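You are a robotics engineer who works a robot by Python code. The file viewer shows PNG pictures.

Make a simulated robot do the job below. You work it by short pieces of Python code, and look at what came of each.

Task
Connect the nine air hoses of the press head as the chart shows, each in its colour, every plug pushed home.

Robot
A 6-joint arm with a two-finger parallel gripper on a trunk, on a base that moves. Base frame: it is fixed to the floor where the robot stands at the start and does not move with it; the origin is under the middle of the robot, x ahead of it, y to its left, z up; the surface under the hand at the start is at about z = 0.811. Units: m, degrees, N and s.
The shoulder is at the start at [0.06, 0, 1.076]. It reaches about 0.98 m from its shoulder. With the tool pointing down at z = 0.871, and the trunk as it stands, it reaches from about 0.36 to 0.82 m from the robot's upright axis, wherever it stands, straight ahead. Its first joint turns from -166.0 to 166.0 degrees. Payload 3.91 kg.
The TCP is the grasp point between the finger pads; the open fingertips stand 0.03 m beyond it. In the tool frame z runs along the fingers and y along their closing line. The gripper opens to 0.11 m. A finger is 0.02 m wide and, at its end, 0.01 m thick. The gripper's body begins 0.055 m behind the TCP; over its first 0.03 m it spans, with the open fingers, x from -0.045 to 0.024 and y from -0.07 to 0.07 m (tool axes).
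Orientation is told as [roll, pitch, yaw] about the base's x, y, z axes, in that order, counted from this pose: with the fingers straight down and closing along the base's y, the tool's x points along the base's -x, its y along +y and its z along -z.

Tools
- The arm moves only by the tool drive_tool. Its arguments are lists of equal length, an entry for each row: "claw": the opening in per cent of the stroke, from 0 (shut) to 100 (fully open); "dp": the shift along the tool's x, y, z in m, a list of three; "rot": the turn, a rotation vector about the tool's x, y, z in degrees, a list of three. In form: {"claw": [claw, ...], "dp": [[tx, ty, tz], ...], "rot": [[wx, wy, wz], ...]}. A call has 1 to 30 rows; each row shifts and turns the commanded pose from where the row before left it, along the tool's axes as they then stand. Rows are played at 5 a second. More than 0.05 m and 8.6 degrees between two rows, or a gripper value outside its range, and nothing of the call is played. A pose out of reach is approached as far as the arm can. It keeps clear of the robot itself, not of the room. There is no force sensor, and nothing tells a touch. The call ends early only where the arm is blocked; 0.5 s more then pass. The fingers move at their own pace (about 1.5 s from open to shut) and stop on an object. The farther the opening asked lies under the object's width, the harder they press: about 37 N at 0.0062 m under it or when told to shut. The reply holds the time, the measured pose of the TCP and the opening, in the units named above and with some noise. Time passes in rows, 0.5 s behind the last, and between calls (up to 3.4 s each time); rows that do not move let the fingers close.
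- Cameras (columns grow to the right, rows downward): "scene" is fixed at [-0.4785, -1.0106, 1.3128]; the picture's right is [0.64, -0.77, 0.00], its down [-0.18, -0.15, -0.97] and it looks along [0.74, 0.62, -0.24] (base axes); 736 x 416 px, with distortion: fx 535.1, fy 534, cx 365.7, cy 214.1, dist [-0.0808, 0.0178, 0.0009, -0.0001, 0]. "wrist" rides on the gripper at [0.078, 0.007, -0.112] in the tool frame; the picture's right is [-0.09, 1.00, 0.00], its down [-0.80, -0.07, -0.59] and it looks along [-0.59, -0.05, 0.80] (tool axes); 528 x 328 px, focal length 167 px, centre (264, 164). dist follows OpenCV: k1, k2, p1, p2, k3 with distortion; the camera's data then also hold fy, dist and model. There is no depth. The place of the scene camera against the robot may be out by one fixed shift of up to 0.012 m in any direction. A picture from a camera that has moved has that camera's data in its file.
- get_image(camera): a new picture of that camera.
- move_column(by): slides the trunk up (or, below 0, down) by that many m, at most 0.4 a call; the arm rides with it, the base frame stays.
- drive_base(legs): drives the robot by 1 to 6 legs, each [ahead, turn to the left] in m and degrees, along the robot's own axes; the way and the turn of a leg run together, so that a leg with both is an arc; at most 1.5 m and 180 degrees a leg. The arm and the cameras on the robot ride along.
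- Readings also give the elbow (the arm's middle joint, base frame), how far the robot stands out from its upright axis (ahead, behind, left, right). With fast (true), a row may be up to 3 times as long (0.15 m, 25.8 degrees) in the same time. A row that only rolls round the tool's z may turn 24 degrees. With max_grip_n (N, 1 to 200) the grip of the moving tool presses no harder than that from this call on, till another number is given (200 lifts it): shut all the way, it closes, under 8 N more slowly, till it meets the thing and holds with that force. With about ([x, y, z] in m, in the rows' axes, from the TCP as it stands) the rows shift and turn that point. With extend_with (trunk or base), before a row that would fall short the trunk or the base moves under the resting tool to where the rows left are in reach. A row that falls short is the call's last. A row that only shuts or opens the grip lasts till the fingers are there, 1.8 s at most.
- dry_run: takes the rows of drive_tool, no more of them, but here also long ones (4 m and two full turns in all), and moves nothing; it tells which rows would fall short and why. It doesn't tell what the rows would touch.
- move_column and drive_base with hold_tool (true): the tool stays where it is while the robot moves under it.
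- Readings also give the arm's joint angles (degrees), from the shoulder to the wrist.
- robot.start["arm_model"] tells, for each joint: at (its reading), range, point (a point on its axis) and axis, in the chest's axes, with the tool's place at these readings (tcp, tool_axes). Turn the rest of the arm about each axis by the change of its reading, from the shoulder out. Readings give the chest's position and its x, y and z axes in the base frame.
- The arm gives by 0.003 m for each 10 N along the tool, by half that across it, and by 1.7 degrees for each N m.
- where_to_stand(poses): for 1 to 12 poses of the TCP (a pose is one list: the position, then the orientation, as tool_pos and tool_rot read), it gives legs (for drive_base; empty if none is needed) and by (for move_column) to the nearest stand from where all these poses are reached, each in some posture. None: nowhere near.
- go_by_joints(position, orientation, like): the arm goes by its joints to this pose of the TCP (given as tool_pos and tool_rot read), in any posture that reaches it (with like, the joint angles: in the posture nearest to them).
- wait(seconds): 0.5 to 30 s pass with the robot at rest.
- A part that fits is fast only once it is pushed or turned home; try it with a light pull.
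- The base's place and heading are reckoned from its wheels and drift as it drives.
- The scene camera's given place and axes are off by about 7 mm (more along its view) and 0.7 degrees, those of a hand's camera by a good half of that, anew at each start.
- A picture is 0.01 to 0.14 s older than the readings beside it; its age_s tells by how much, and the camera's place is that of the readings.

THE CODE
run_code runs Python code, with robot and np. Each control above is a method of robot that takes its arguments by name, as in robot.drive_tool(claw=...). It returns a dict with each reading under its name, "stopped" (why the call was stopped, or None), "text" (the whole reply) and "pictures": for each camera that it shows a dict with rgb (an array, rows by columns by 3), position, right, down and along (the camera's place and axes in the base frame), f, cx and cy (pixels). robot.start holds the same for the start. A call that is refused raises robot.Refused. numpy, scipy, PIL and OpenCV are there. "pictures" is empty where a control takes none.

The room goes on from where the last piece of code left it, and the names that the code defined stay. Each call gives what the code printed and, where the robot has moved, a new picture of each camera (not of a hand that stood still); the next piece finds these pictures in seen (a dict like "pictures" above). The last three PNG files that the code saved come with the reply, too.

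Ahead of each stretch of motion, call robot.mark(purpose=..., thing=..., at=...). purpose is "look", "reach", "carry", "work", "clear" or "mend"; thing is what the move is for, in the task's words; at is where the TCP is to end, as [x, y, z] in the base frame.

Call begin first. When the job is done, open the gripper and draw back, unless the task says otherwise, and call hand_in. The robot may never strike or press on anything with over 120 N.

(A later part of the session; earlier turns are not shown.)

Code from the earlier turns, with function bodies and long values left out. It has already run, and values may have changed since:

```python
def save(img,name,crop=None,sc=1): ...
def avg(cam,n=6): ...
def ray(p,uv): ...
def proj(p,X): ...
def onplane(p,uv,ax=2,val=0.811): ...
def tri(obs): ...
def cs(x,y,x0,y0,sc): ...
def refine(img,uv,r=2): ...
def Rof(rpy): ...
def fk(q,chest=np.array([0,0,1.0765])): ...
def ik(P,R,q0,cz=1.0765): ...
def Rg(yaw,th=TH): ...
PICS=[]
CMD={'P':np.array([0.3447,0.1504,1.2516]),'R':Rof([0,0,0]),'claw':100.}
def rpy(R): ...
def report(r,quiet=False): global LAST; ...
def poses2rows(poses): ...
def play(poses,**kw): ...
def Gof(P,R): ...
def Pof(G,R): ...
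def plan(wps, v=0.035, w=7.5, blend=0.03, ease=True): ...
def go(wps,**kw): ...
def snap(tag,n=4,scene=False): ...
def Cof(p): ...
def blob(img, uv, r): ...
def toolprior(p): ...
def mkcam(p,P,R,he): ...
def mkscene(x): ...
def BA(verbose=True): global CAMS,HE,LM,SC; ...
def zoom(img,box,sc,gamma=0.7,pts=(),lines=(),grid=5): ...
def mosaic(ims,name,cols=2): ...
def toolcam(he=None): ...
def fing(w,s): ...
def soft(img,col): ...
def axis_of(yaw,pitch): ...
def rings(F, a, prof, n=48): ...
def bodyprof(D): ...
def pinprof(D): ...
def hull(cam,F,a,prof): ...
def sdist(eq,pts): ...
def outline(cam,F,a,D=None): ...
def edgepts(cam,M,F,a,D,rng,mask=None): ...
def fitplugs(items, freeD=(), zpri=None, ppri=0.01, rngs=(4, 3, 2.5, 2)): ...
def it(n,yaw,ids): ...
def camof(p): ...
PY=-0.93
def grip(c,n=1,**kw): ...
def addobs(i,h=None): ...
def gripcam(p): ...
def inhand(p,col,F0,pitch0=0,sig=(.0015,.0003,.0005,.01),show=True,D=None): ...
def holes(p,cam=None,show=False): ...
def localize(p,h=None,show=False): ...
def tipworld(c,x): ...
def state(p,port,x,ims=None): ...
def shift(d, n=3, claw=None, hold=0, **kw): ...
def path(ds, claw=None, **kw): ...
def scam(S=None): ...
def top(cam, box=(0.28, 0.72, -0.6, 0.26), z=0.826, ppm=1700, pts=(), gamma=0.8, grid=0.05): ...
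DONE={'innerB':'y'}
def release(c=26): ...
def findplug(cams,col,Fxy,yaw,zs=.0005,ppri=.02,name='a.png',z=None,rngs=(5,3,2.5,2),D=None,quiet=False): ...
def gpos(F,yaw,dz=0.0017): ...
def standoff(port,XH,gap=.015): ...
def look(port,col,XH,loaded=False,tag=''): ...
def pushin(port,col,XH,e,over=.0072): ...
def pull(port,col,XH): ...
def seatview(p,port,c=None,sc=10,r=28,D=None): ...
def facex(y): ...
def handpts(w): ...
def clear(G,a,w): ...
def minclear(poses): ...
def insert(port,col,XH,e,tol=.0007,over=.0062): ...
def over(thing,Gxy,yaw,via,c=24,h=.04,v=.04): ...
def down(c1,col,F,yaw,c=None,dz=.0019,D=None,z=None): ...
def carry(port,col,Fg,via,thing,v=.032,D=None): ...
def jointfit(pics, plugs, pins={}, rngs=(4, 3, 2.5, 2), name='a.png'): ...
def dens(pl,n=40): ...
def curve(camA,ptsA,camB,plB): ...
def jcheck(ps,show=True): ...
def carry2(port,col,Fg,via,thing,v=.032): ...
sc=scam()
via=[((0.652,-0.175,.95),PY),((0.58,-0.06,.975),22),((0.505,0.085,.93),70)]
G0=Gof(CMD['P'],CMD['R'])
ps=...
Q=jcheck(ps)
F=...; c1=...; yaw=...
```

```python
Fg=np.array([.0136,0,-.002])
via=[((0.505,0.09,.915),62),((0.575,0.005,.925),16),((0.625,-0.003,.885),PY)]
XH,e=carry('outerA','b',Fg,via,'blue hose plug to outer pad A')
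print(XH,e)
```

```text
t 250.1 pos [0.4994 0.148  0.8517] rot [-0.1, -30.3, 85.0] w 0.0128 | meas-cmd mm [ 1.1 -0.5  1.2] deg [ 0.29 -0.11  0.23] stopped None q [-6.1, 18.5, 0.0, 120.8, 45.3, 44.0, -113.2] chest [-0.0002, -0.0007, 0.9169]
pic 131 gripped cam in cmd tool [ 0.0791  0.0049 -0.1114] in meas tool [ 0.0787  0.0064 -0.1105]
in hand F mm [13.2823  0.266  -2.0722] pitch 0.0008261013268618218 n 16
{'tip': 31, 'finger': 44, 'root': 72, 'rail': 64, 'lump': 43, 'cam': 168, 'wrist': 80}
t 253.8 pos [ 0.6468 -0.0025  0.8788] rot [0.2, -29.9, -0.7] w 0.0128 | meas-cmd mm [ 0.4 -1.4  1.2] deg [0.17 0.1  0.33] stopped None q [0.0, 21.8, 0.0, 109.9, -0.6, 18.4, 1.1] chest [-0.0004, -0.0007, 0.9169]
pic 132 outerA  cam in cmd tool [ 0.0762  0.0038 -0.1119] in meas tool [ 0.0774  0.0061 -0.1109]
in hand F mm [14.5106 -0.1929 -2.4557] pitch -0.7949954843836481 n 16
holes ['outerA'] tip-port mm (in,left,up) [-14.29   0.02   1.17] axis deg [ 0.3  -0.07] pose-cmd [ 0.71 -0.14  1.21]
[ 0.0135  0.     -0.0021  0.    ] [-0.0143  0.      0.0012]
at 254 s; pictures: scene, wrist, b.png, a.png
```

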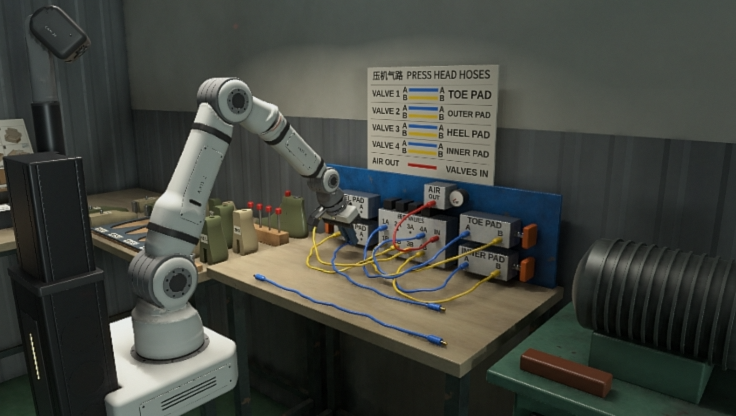

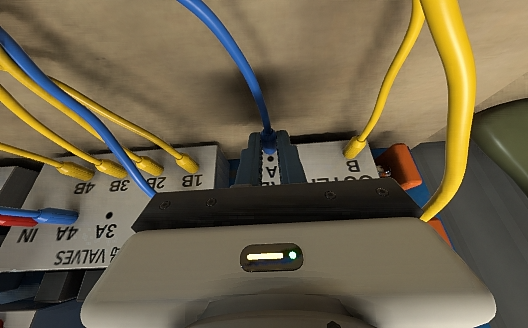

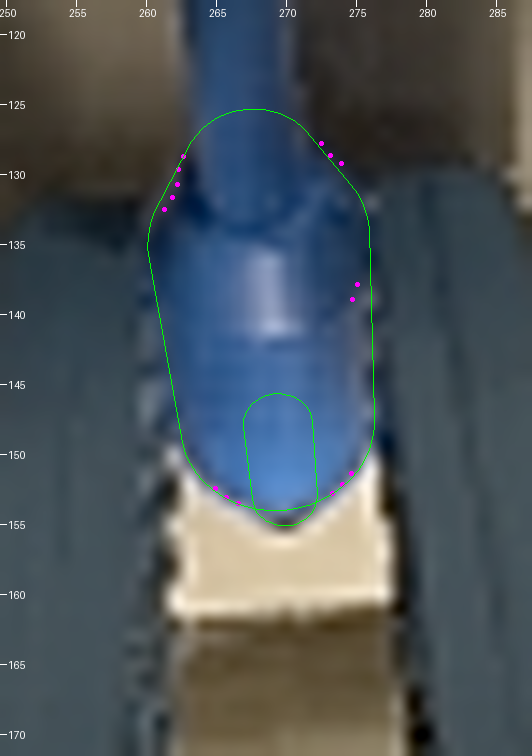

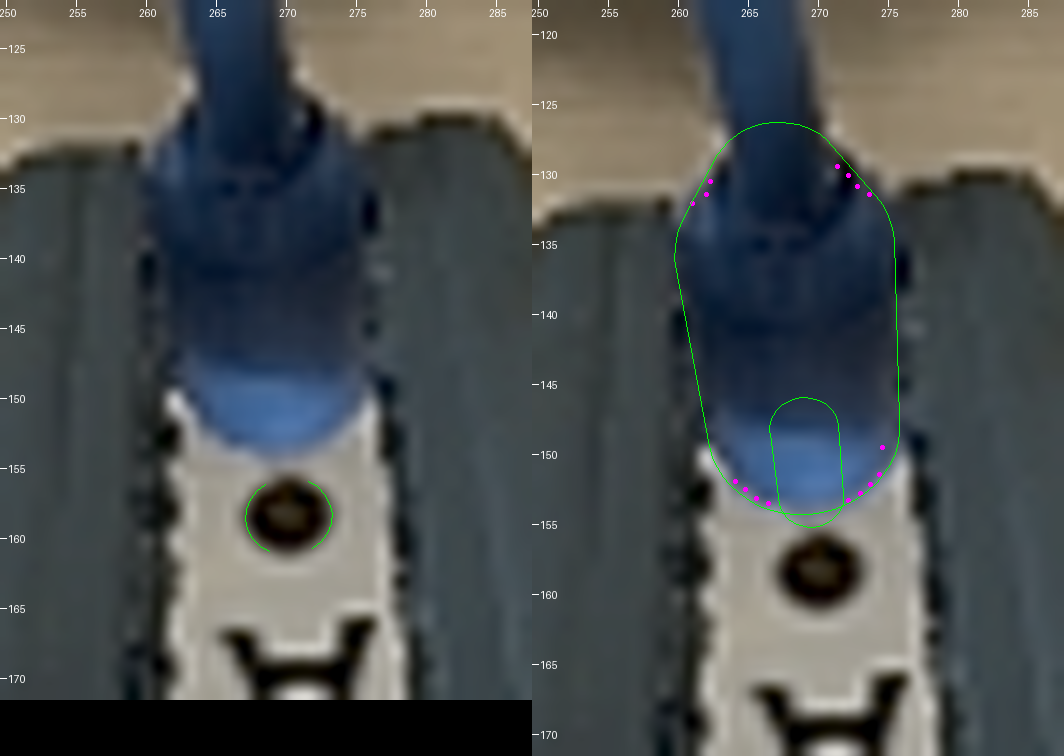

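```python
XH=np.array([.0141,0,-.0024,0])
e=state(PICS[-1],'outerA',XH);e[2]*=2
e=insert('outerA','b',XH,e,over=.0066)
```

```text
holes ['outerA'] tip-port mm (in,left,up) [-13.68   0.02   0.84] axis deg [ 0.3  -0.07] pose-cmd [ 0.71 -0.14  1.21]
t 254.8 pos [ 0.6592 -0.0012  0.8774] rot [0.2, -29.8, -0.7] w 0.0128 | meas-cmd mm [1.4 0.1 0.5] deg [0.18 0.2  0.33] stopped None q [0.1, 23.2, 0.0, 107.7, -0.5, 19.2, 1.1] chest [-0.0, -0.0007, 0.9169]
pic 133 outerA mouth cam in cmd tool [ 0.076   0.006  -0.1117] in meas tool [ 0.0778  0.0068 -0.1116]
in hand F mm [14.8454 -0.0729 -2.6331] pitch -0.4057564199629133 n 15
holes [] tip-port mm (in,left,up) [-2.16  0.36 -0.76] axis deg [ 0.3  -0.16] pose-cmd [0.76 0.21 0.32]
t 255.7 pos [ 0.6665 -0.002   0.8787] rot [0.2, -29.7, -0.7] w 0.0128 | meas-cmd mm [-1.  -0.3  1.3] deg [0.18 0.3  0.33] stopped None q [0.1, 24.1, 0.0, 106.1, -0.3, 20.2, 0.8] chest [0.0001, 0.0009, 0.9174]
pic 134 outerA half cam in cmd tool [ 0.0776  0.0051 -0.1127] in meas tool [ 0.078   0.0063 -0.1107]
in hand F mm [14.8992 -0.0153 -2.6849] pitch -0.4666336620182204 n 15
holes [] tip-port mm (in,left,up) [ 5.72 -0.49  0.08] axis deg [ 0.26 -0.35] pose-cmd [-1.02 -0.34  0.72]
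t 257.0 pos [ 0.6747 -0.002   0.8779] rot [0.2, -29.1, -0.8] w 0.0128 | meas-cmd mm [-6.1 -0.1  0.5] deg [0.19 0.9  0.23] stopped None q [0.2, 25.5, 0.0, 103.6, -0.1, 22.0, 0.5] chest [-0.0006, -0.0006, 0.9168]
pic 135 outerA home cam in cmd tool [ 0.0796  0.0052 -0.1173] in meas tool [ 0.0763  0.0061 -0.1126]
in hand F mm [14.3163 -0.1068 -2.6044] pitch -0.2231140770586719 n 15
holes [] tip-port mm (in,left,up) [13.91 -0.42  0.07] axis deg [ 0.25 -0.98] pose-cmd [-6.16 -0.19  1.01]
at 257 s; pictures: scene, wrist, a.png
```

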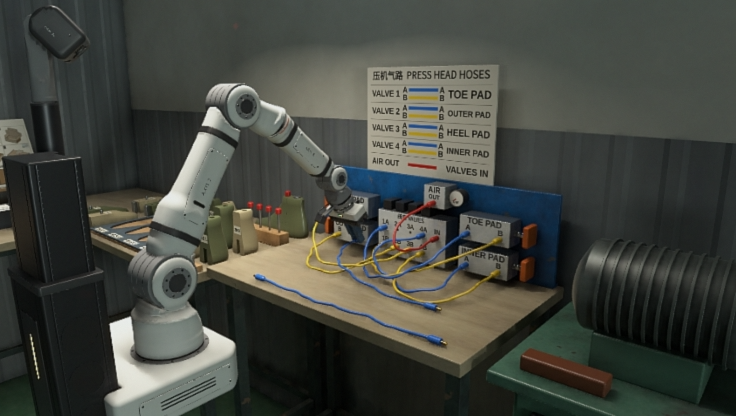

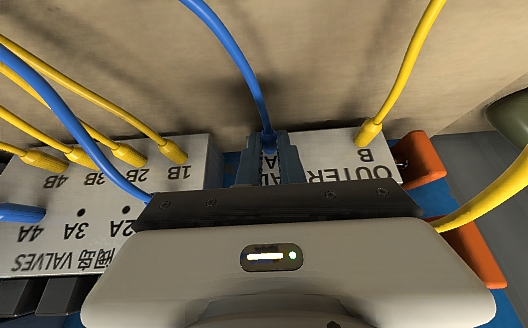

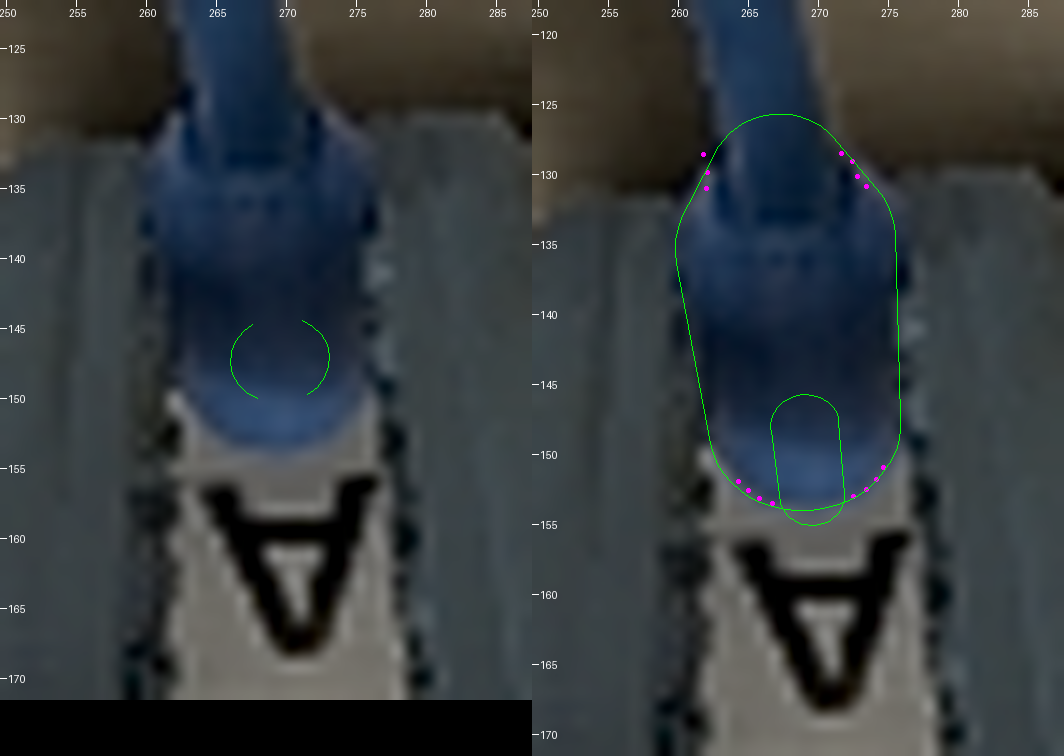

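```python
e,x=pull('outerA','b',XH)
idx=[i for i,p in enumerate(PICS) if p['tag'] in('toeA pull','innerA pull')]
ims=[zoom(PICS[i]['rgb'],(255,122,282,170),12) for i in idx+[135,136]]
mosaic(ims,'b.png',4);print(idx)
```

```text
t 257.7 pos [ 0.6744 -0.002   0.8774] rot [0.2, -29.9, -0.6] w 0.0128 | meas-cmd mm [ 1.9 -0.3 -0. ] deg [0.17 0.1  0.43] stopped None q [0.2, 25.0, 0.0, 104.7, -0.2, 20.5, 0.7] chest [0.0007, 0.0006, 0.9171]
pic 136 outerA pull cam in cmd tool [ 0.0753  0.0055 -0.1105] in meas tool [ 0.0771  0.0068 -0.1113]
in hand F mm [14.332  -0.0958 -2.5909] pitch -0.21096092238590575 n 16
holes [] tip-port mm (in,left,up) [13.96 -0.02 -0.47] axis deg [ 0.38 -0.1 ] pose-cmd [2.2  0.03 0.05]
[32, 85]
at 258 s; pictures: scene, wrist, a.png, b.png
```

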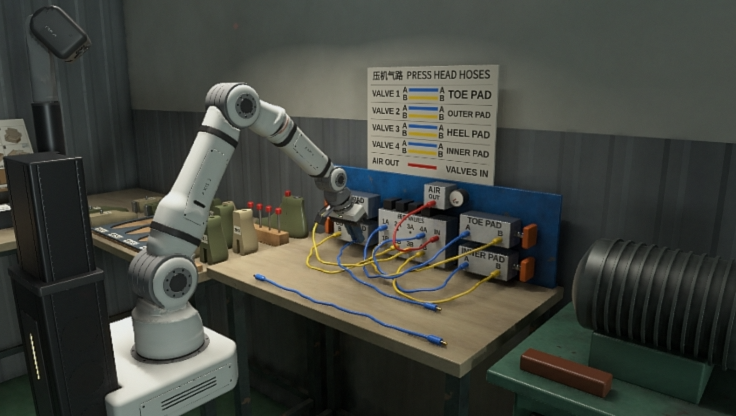

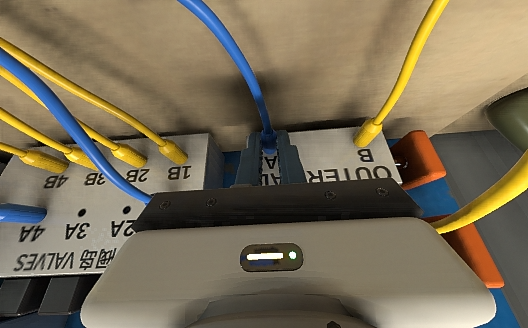

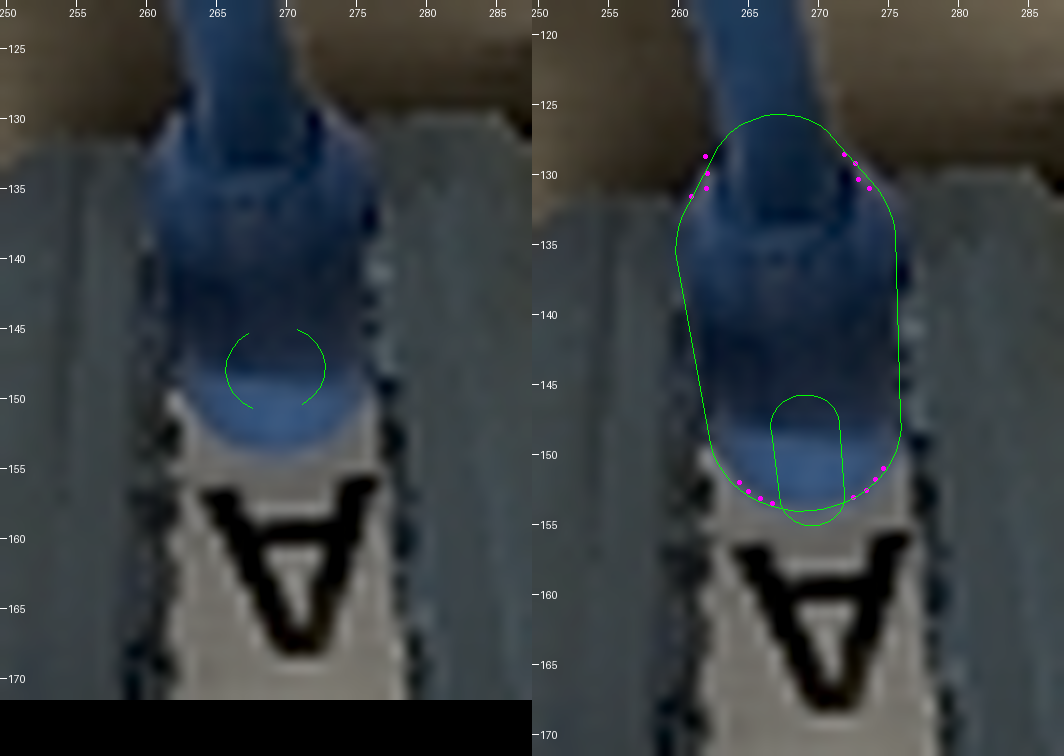

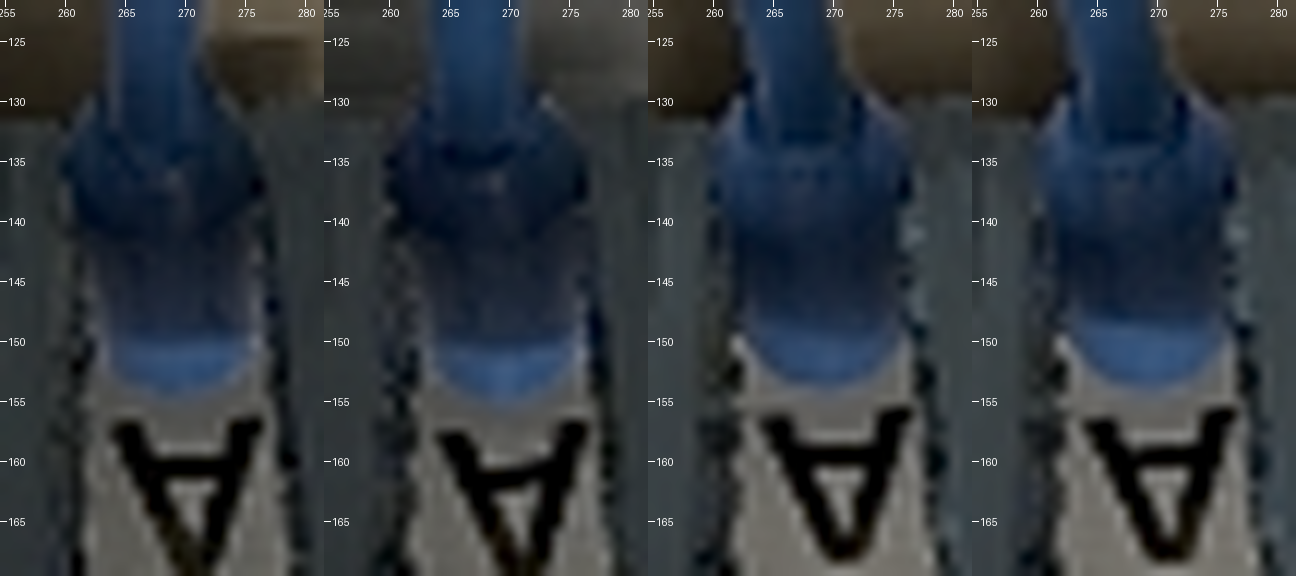

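```python
DONE['outerA']='b'
release(20)
sc=scam()
top(sc,(0.28,0.72,-0.56,0.26),ppm=1500).save('a.png')
zoom(sc['rgb'],(300,200,500,360),5,grid=0).save('b.png')
F,yaw=findplug([sc],'b',(0.43,-0.41),-100,rngs=(8,5,4,3,2.5,2),name='c.png')
```

```text
t 258.6 pos [ 0.6733 -0.0028  0.8787] rot [0.3, -29.9, -0.7] w 0.0222 | meas-cmd mm [ 0.8 -1.1  1.3] deg [0.26 0.1  0.38] stopped None q [0.2, 24.7, 0.0, 105.0, -0.3, 20.3, 0.7] chest [0.0002, 0.0005, 0.9171]
F [ 0.4625 -0.3999  0.8268] yaw -82.0 pitch -0.2 bias -0.62 n [31] rms 0.42
at 259 s; pictures: scene, wrist, a.png, b.png, c.png
```

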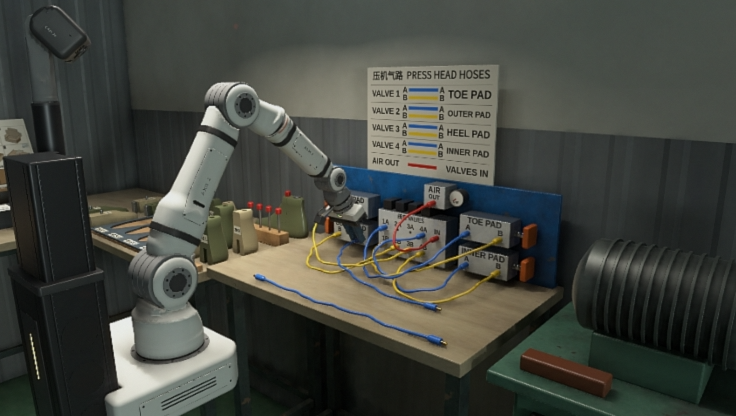

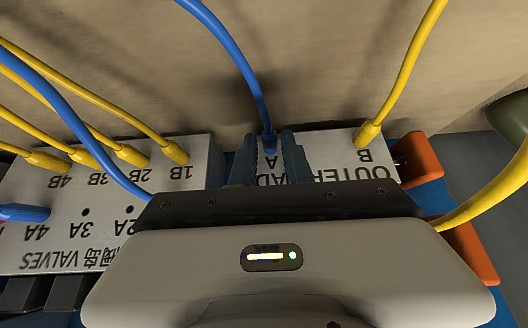

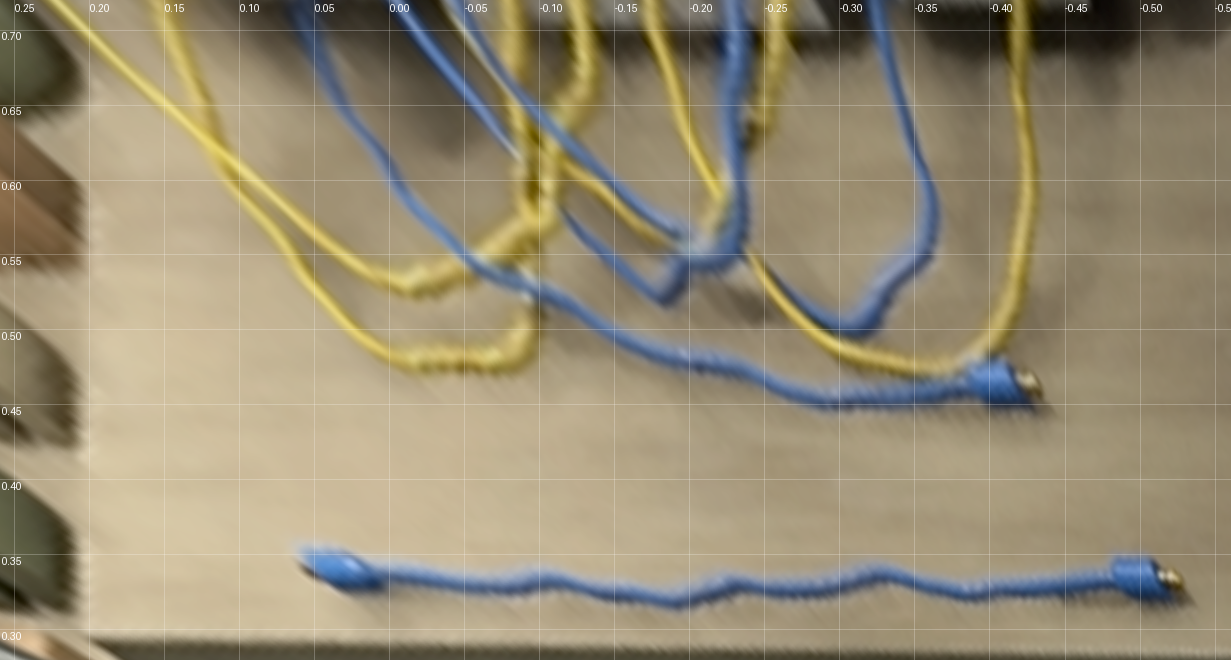

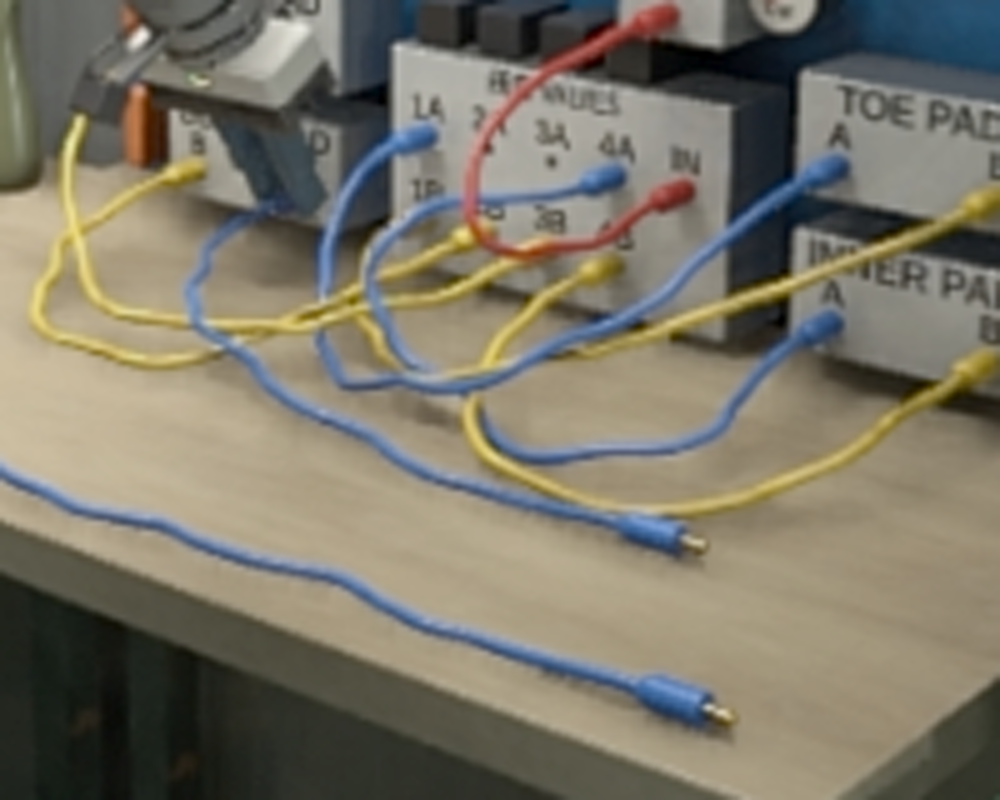

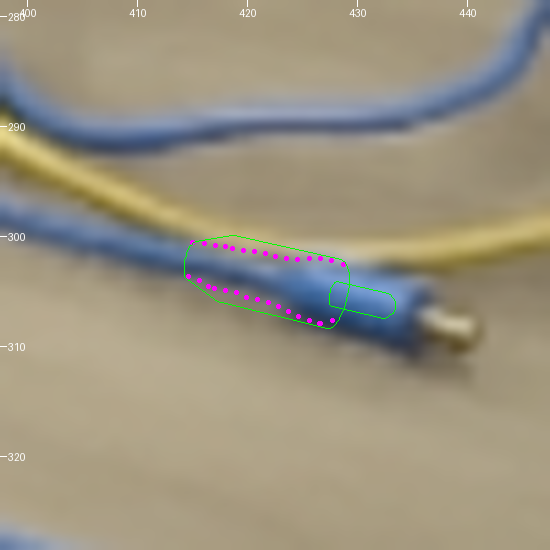

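```python
F,yaw=findplug([sc],'b',(0.464,-0.417),-86,rngs=(4,3,2.5,2),name='c.png')
Gxy=gpos(F,yaw)[:2];print(Gxy)
via=[((0.60,-0.015,.945),-4),((0.47,-0.12,.94),-42),((0.435,-0.29,.915),-78)]
G0=Gof(CMD['P'],CMD['R'])
ps=plan([(G0+[-.022,0,.036],(0,-30,PY),CMD['claw'])]+[(g,(0,-30,y),22) for g,y in via]+[((Gxy[0],Gxy[1]+.006,.8685),(0,-30,-86),22)],v=.04,blend=.04)
Q=jcheck(ps);print(len(ps),minclear(ps))
```

```text
F [ 0.4642 -0.4188  0.8268] yaw -85.7 pitch 0.2 bias -0.1 n [31] rms 0.21
[ 0.4631 -0.4043]
q min [  0.  -4.   0. 106. -40.  21.   2.] max [ 36.  23.   0. 129.  -1.  38.  80.] max step [ 4.  5.  0.  4.  6.  2. 11.]
19 {'tip': 12, 'finger': 25, 'root': 52, 'rail': 44, 'lump': 24, 'cam': 148, 'wrist': 61}
at 259 s; pictures: c.png
```

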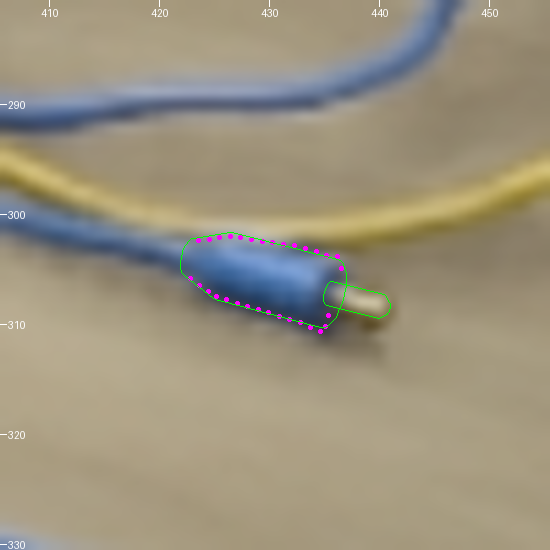

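```python
c1=over('blue hose plug for valve 2A',(0.4635,-0.404),-86,via=via,c=21)
F,yaw=findplug([c1],'b',(0.4645,-0.419),-86,rngs=(8,5,3,2.5,2))
```

```text
{'tip': 12, 'finger': 25, 'root': 52, 'rail': 44, 'lump': 24, 'cam': 148, 'wrist': 61}
t 262.8 pos [ 0.4632 -0.3859  0.8902] rot [0.0, -29.6, -85.7] w 0.0222 | meas-cmd mm [ 1.  -0.9 -0.8] deg [0.4  0.03 0.3 ] stopped None q [35.8, 21.0, 0.0, 108.6, -39.0, 36.9, 78.8] chest [0.0002, 0.0004, 0.9171]
pic 137 over blue hose plug for valve 2A cam in cmd tool [ 0.0758  0.0078 -0.1109] in meas tool [ 0.077   0.0075 -0.1115]
F [ 0.4624 -0.4189  0.8268] yaw -89.0 pitch -0.8 bias 0.0 n [58] rms 0.17
at 263 s; pictures: scene, wrist, b.png, a.png
```

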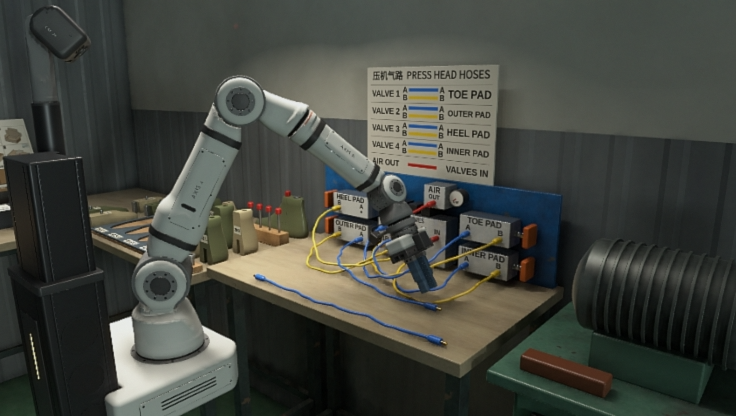

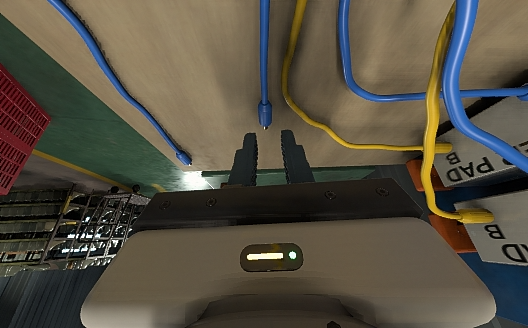

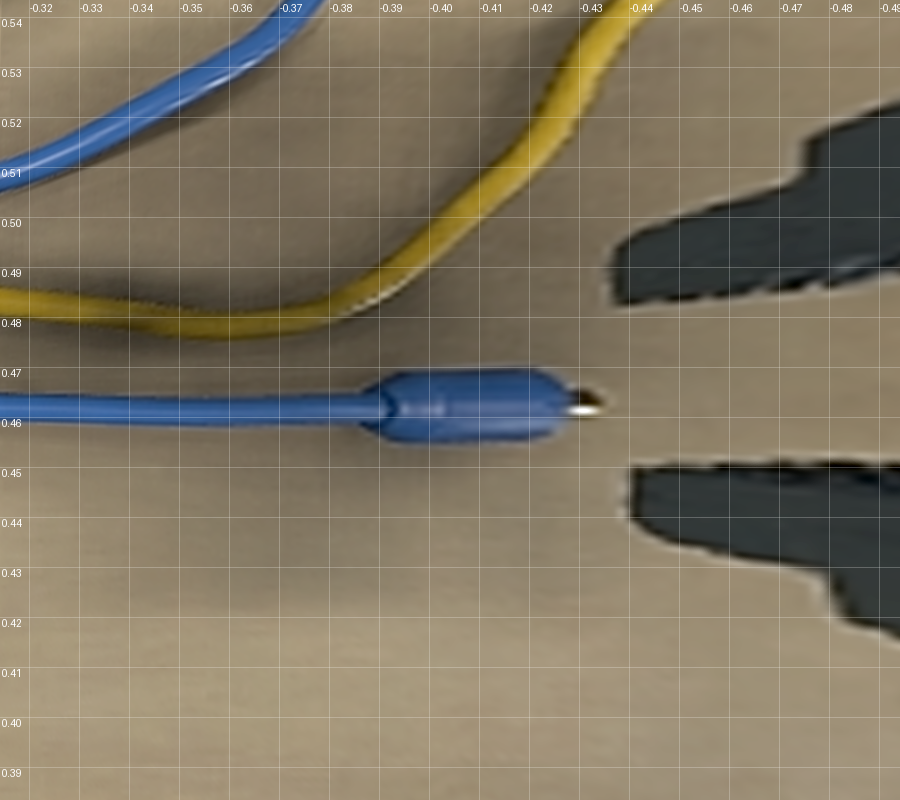

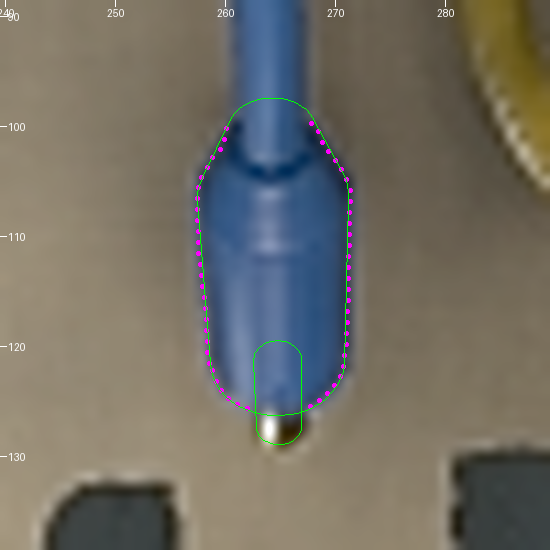

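```python
Fg=down(c1,'b',F+np.array([0,.0005,0]),yaw,c=19,dz=.0012)
```

```text
t 264.3 pos [ 0.465  -0.3914  0.851 ] rot [0.0, -29.6, -89.0] w 0.0212 | meas-cmd mm [ 3.  -0.5  0.5] deg [0.4  0.01 0.02] stopped None q [35.8, 25.4, 0.0, 109.2, -43.9, 34.8, 87.6] chest [0.0008, 0.0005, 0.9173]
pic 138 at plug cam in cmd tool [ 0.0768  0.0089 -0.1116] in meas tool [ 0.0782  0.0059 -0.1109]
F [ 0.4624 -0.4198  0.8262] yaw -89.3 pitch -0.4 bias -0.11 n [58, 56] rms 0.22
F in grip frame [15.767  -1.6244 -1.6464] G real [ 0.4638 -0.404   0.828 ]
at 264 s; pictures: scene, wrist, a.png
```

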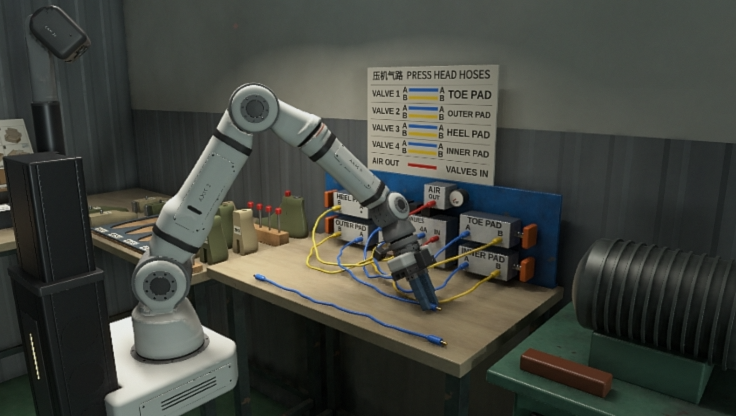

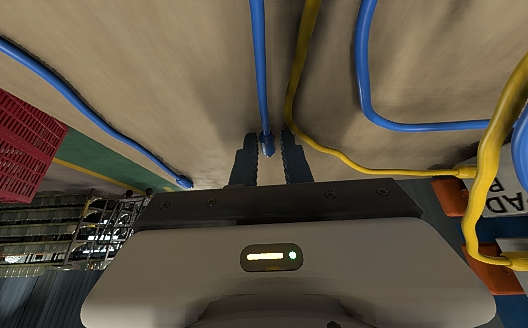

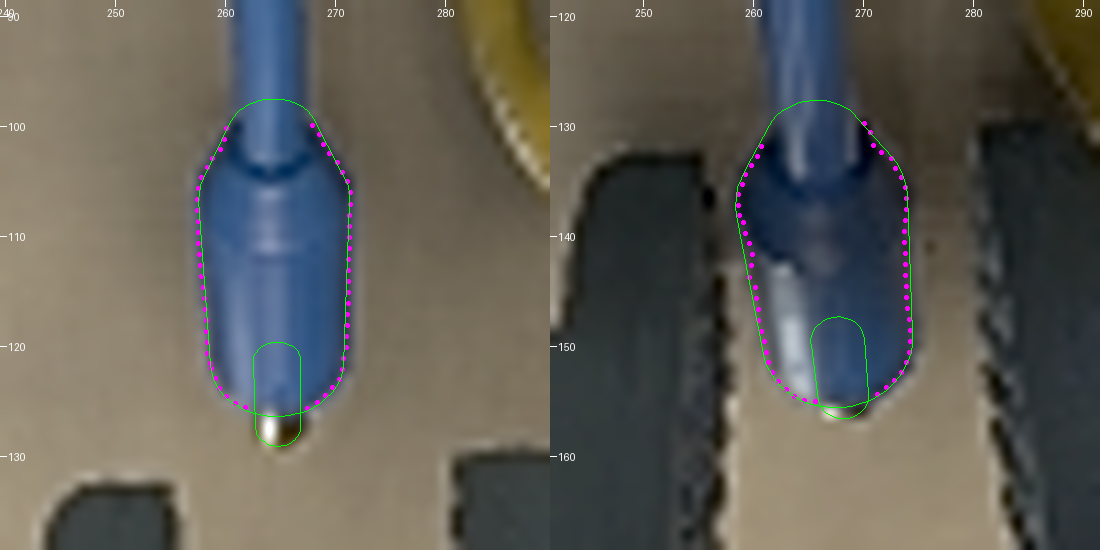

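```python
via=[((0.44,-0.30,.92),-75),((0.48,-0.17,.955),-38),((0.575,-0.137,.955),-6)]
XH,e=carry('2A','b',Fg,via,'blue hose plug to valve 2A')
print(XH,e)
```

```text
t 265.1 pos [ 0.4652 -0.3912  0.851 ] rot [0.0, -29.7, -89.0] w 0.0131 | meas-cmd mm [ 3.2 -0.3  0.5] deg [0.3  0.01 0.02] stopped None q [35.8, 25.4, 0.0, 109.2, -44.0, 34.8, 87.7] chest [0.0009, 0.0005, 0.9172]
pic 139 gripped cam in cmd tool [ 0.077   0.009  -0.1117] in meas tool [ 0.078   0.0058 -0.1111]
in hand F mm [16.3289  0.0622 -1.8382] pitch -0.35152175801136737 n 19
{'tip': 34, 'finger': 47, 'root': 75, 'rail': 67, 'lump': 46, 'cam': 171, 'wrist': 124}
t 269.5 pos [ 0.6432 -0.1364  0.9318] rot [0.2, -30.3, -1.1] w 0.0131 | meas-cmd mm [2.1 0.2 0.4] deg [ 0.17 -0.3  -0.07] stopped None q [15.8, 19.4, 0.0, 104.1, 16.2, 28.0, -27.1] chest [0.0008, 0.0005, 0.9172]
pic 140 2A  cam in cmd tool [ 0.077   0.0056 -0.1095] in meas tool [ 0.0785  0.0054 -0.1106]
in hand F mm [16.2763 -0.1759 -2.0782] pitch -0.19050264318241036 n 15
holes ['heelA', '2A', '3A'] tip-port mm (in,left,up) [-13.46  -0.21   1.11] axis deg [-0.11  0.33] pose-cmd [ 1.53 -0.18  0.94]
[ 0.0165  0.     -0.0018  0.    ] [-0.0135 -0.0002  0.0011]
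at 270 s; pictures: scene, wrist, b.png, a.png
```

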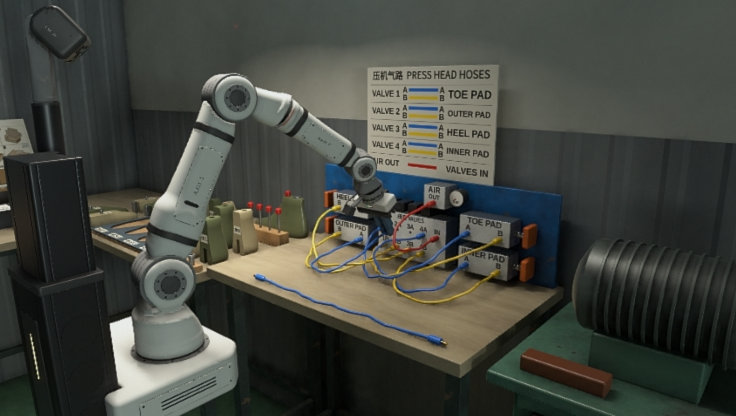

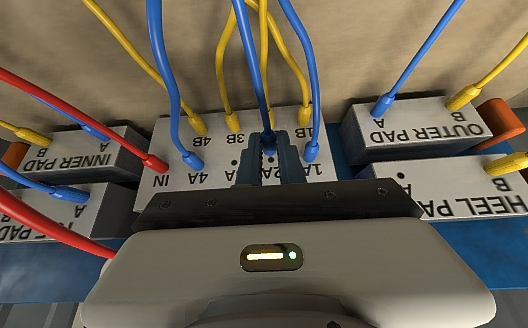

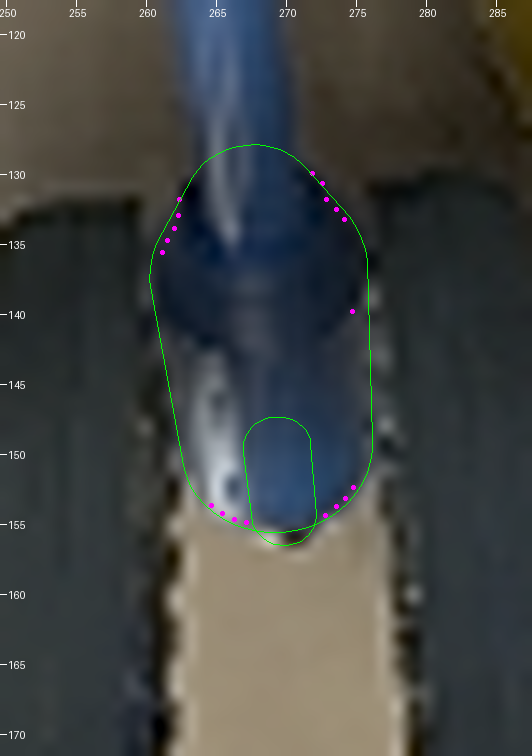

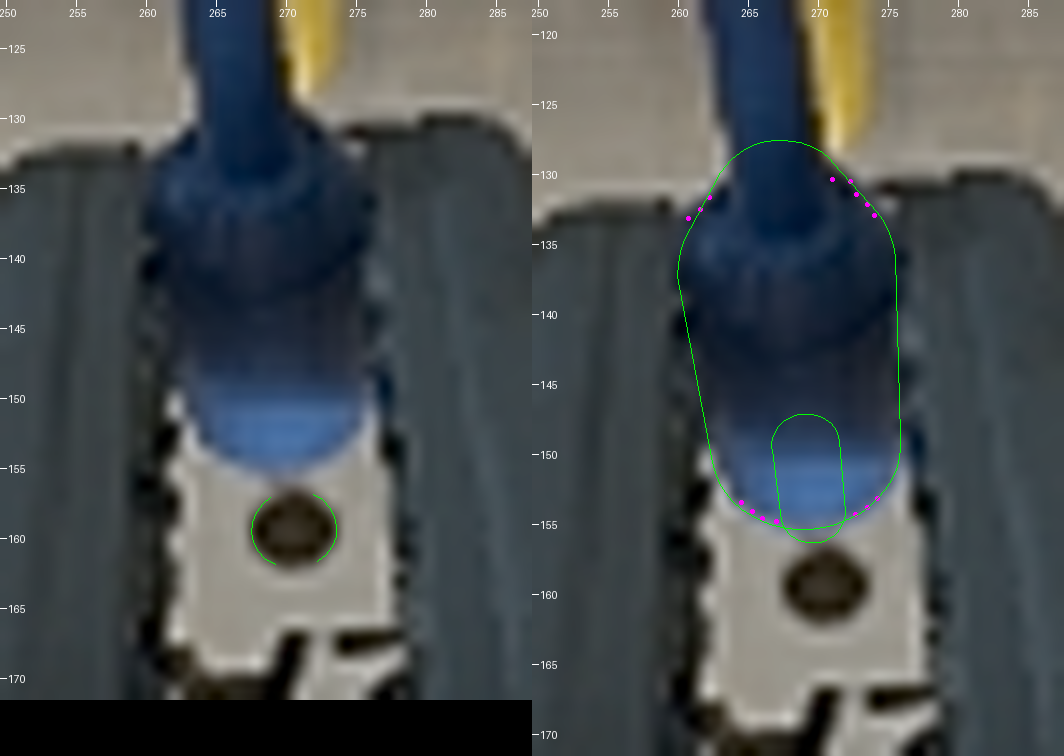

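```python
CMD['P']=CMD['P']+[.0012,0,.0005]
XH=np.array([.0159,0,-.0018,0])
e=state(PICS[-1],'2A',XH);e[2]*=1.8
e=insert('2A','b',XH,e,over=.0072)
```

```text
holes ['heelA', '2A', '3A'] tip-port mm (in,left,up) [-14.09  -0.21   1.15] axis deg [-0.11  0.33] pose-cmd [ 0.33 -0.18  0.44]
t 270.8 pos [ 0.6544 -0.1357  0.9315] rot [0.2, -30.3, -1.2] w 0.0131 | meas-cmd mm [0.3 0.9 0.5] deg [ 0.17 -0.3  -0.17] stopped None q [15.4, 20.8, 0.0, 102.1, 15.5, 28.5, -26.0] chest [0.0009, 0.0005, 0.9172]
pic 141 2A mouth cam in cmd tool [ 0.0785  0.0071 -0.1108] in meas tool [ 0.0783  0.0059 -0.111 ]
in hand F mm [15.4045 -0.353  -1.8527] pitch 0.00015791838737405146 n 16
holes ['heelA', '3A'] tip-port mm (in,left,up) [-2.84  0.54  0.4 ] axis deg [-0.15  0.34] pose-cmd [-0.3   0.44  0.51]
t 272.5 pos [ 0.6632 -0.1376  0.931 ] rot [0.1, -30.1, -0.8] w 0.0131 | meas-cmd mm [-1.3 -0.4  0.2] deg [ 0.09 -0.1   0.18] stopped None q [15.2, 22.2, 0.0, 99.9, 14.8, 29.6, -25.4] chest [0.0006, 0.0003, 0.9172]
pic 142 2A half cam in cmd tool [ 0.0779  0.0058 -0.1119] in meas tool [ 0.0767  0.0067 -0.1111]
in hand F mm [15.9348 -0.134  -2.0312] pitch -0.20989507355113202 n 17
holes ['heelA', '3A'] tip-port mm (in,left,up) [ 6.43 -0.26 -0.1 ] axis deg [0.21 0.04] pose-cmd [-1.37 -0.15  0.44]
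t 273.7 pos [ 0.6699 -0.1368  0.9317] rot [0.3, -29.2, -0.7] w 0.0131 | meas-cmd mm [-7.5  0.6  0.9] deg [0.27 0.8  0.38] stopped None q [15.0, 23.5, 0.0, 97.6, 13.9, 31.2, -24.4] chest [-0.0013, -0.0001, 0.9175]
pic 143 2A home cam in cmd tool [ 0.0819  0.0054 -0.1158] in meas tool [ 0.0775  0.006  -0.1102]
in hand F mm [16.1706 -0.1586 -1.9703] pitch -0.18963533600251964 n 17
holes ['heelA', '3A'] tip-port mm (in,left,up) [13.77 -0.26 -0.12] axis deg [ 0.29 -0.73] pose-cmd [-6.91 -0.11  0.81]
at 274 s; pictures: scene, wrist, a.png
```

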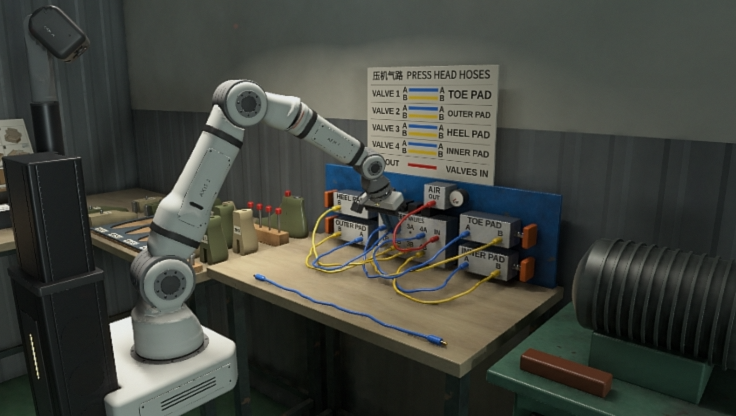

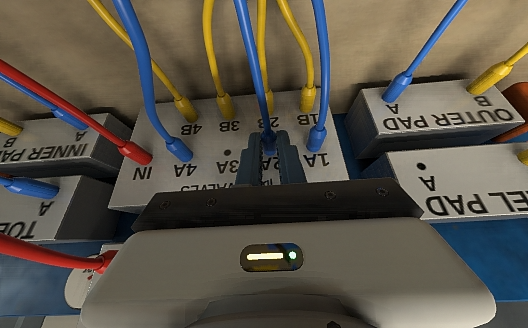

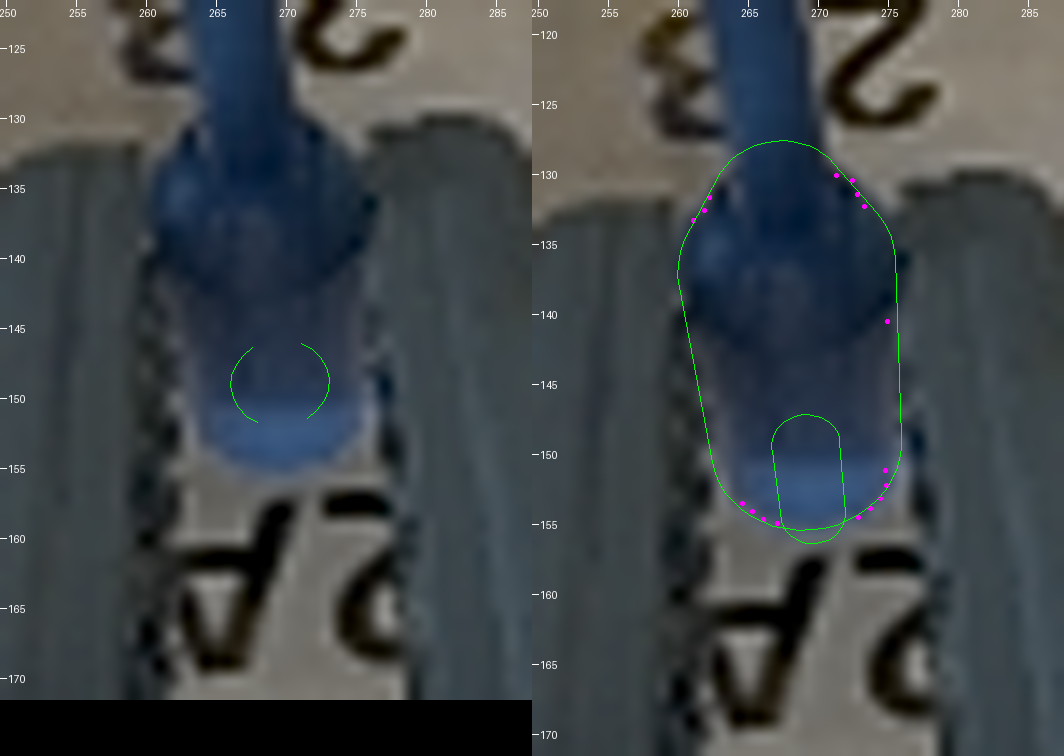

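```python
e,x=pull('2A','b',XH)
sc=scam()
top(sc,(0.28,0.72,-0.56,0.26),ppm=1500).save('b.png')
F,yaw=findplug([sc],'b',(0.340,0.04),88,rngs=(4,3,2.5,2),name='c.png')
```

```text
t 274.6 pos [ 0.6705 -0.1368  0.931 ] rot [0.1, -30.5, -0.9] w 0.0131 | meas-cmd mm [2.2 0.4 0.2] deg [ 0.08 -0.5   0.08] stopped None q [15.1, 22.8, 0.0, 99.0, 15.0, 29.5, -25.6] chest [0.0012, -0.0009, 0.917]
pic 144 2A pull cam in cmd tool [ 0.0753  0.0056 -0.1098] in meas tool [ 0.0763  0.0054 -0.1113]
in hand F mm [16.0972 -0.1186 -1.9804] pitch -0.17399298802109556 n 17
holes ['heelA', '3A'] tip-port mm (in,left,up) [13.76 -0.21  0.04] axis deg [0.18 0.39] pose-cmd [ 2.15 -0.14  0.41]
F [0.3388 0.0406 0.8268] yaw 88.7 pitch -0.0 bias -0.2 n [23] rms 0.1
at 275 s; pictures: scene, wrist, a.png, b.png, c.png
```

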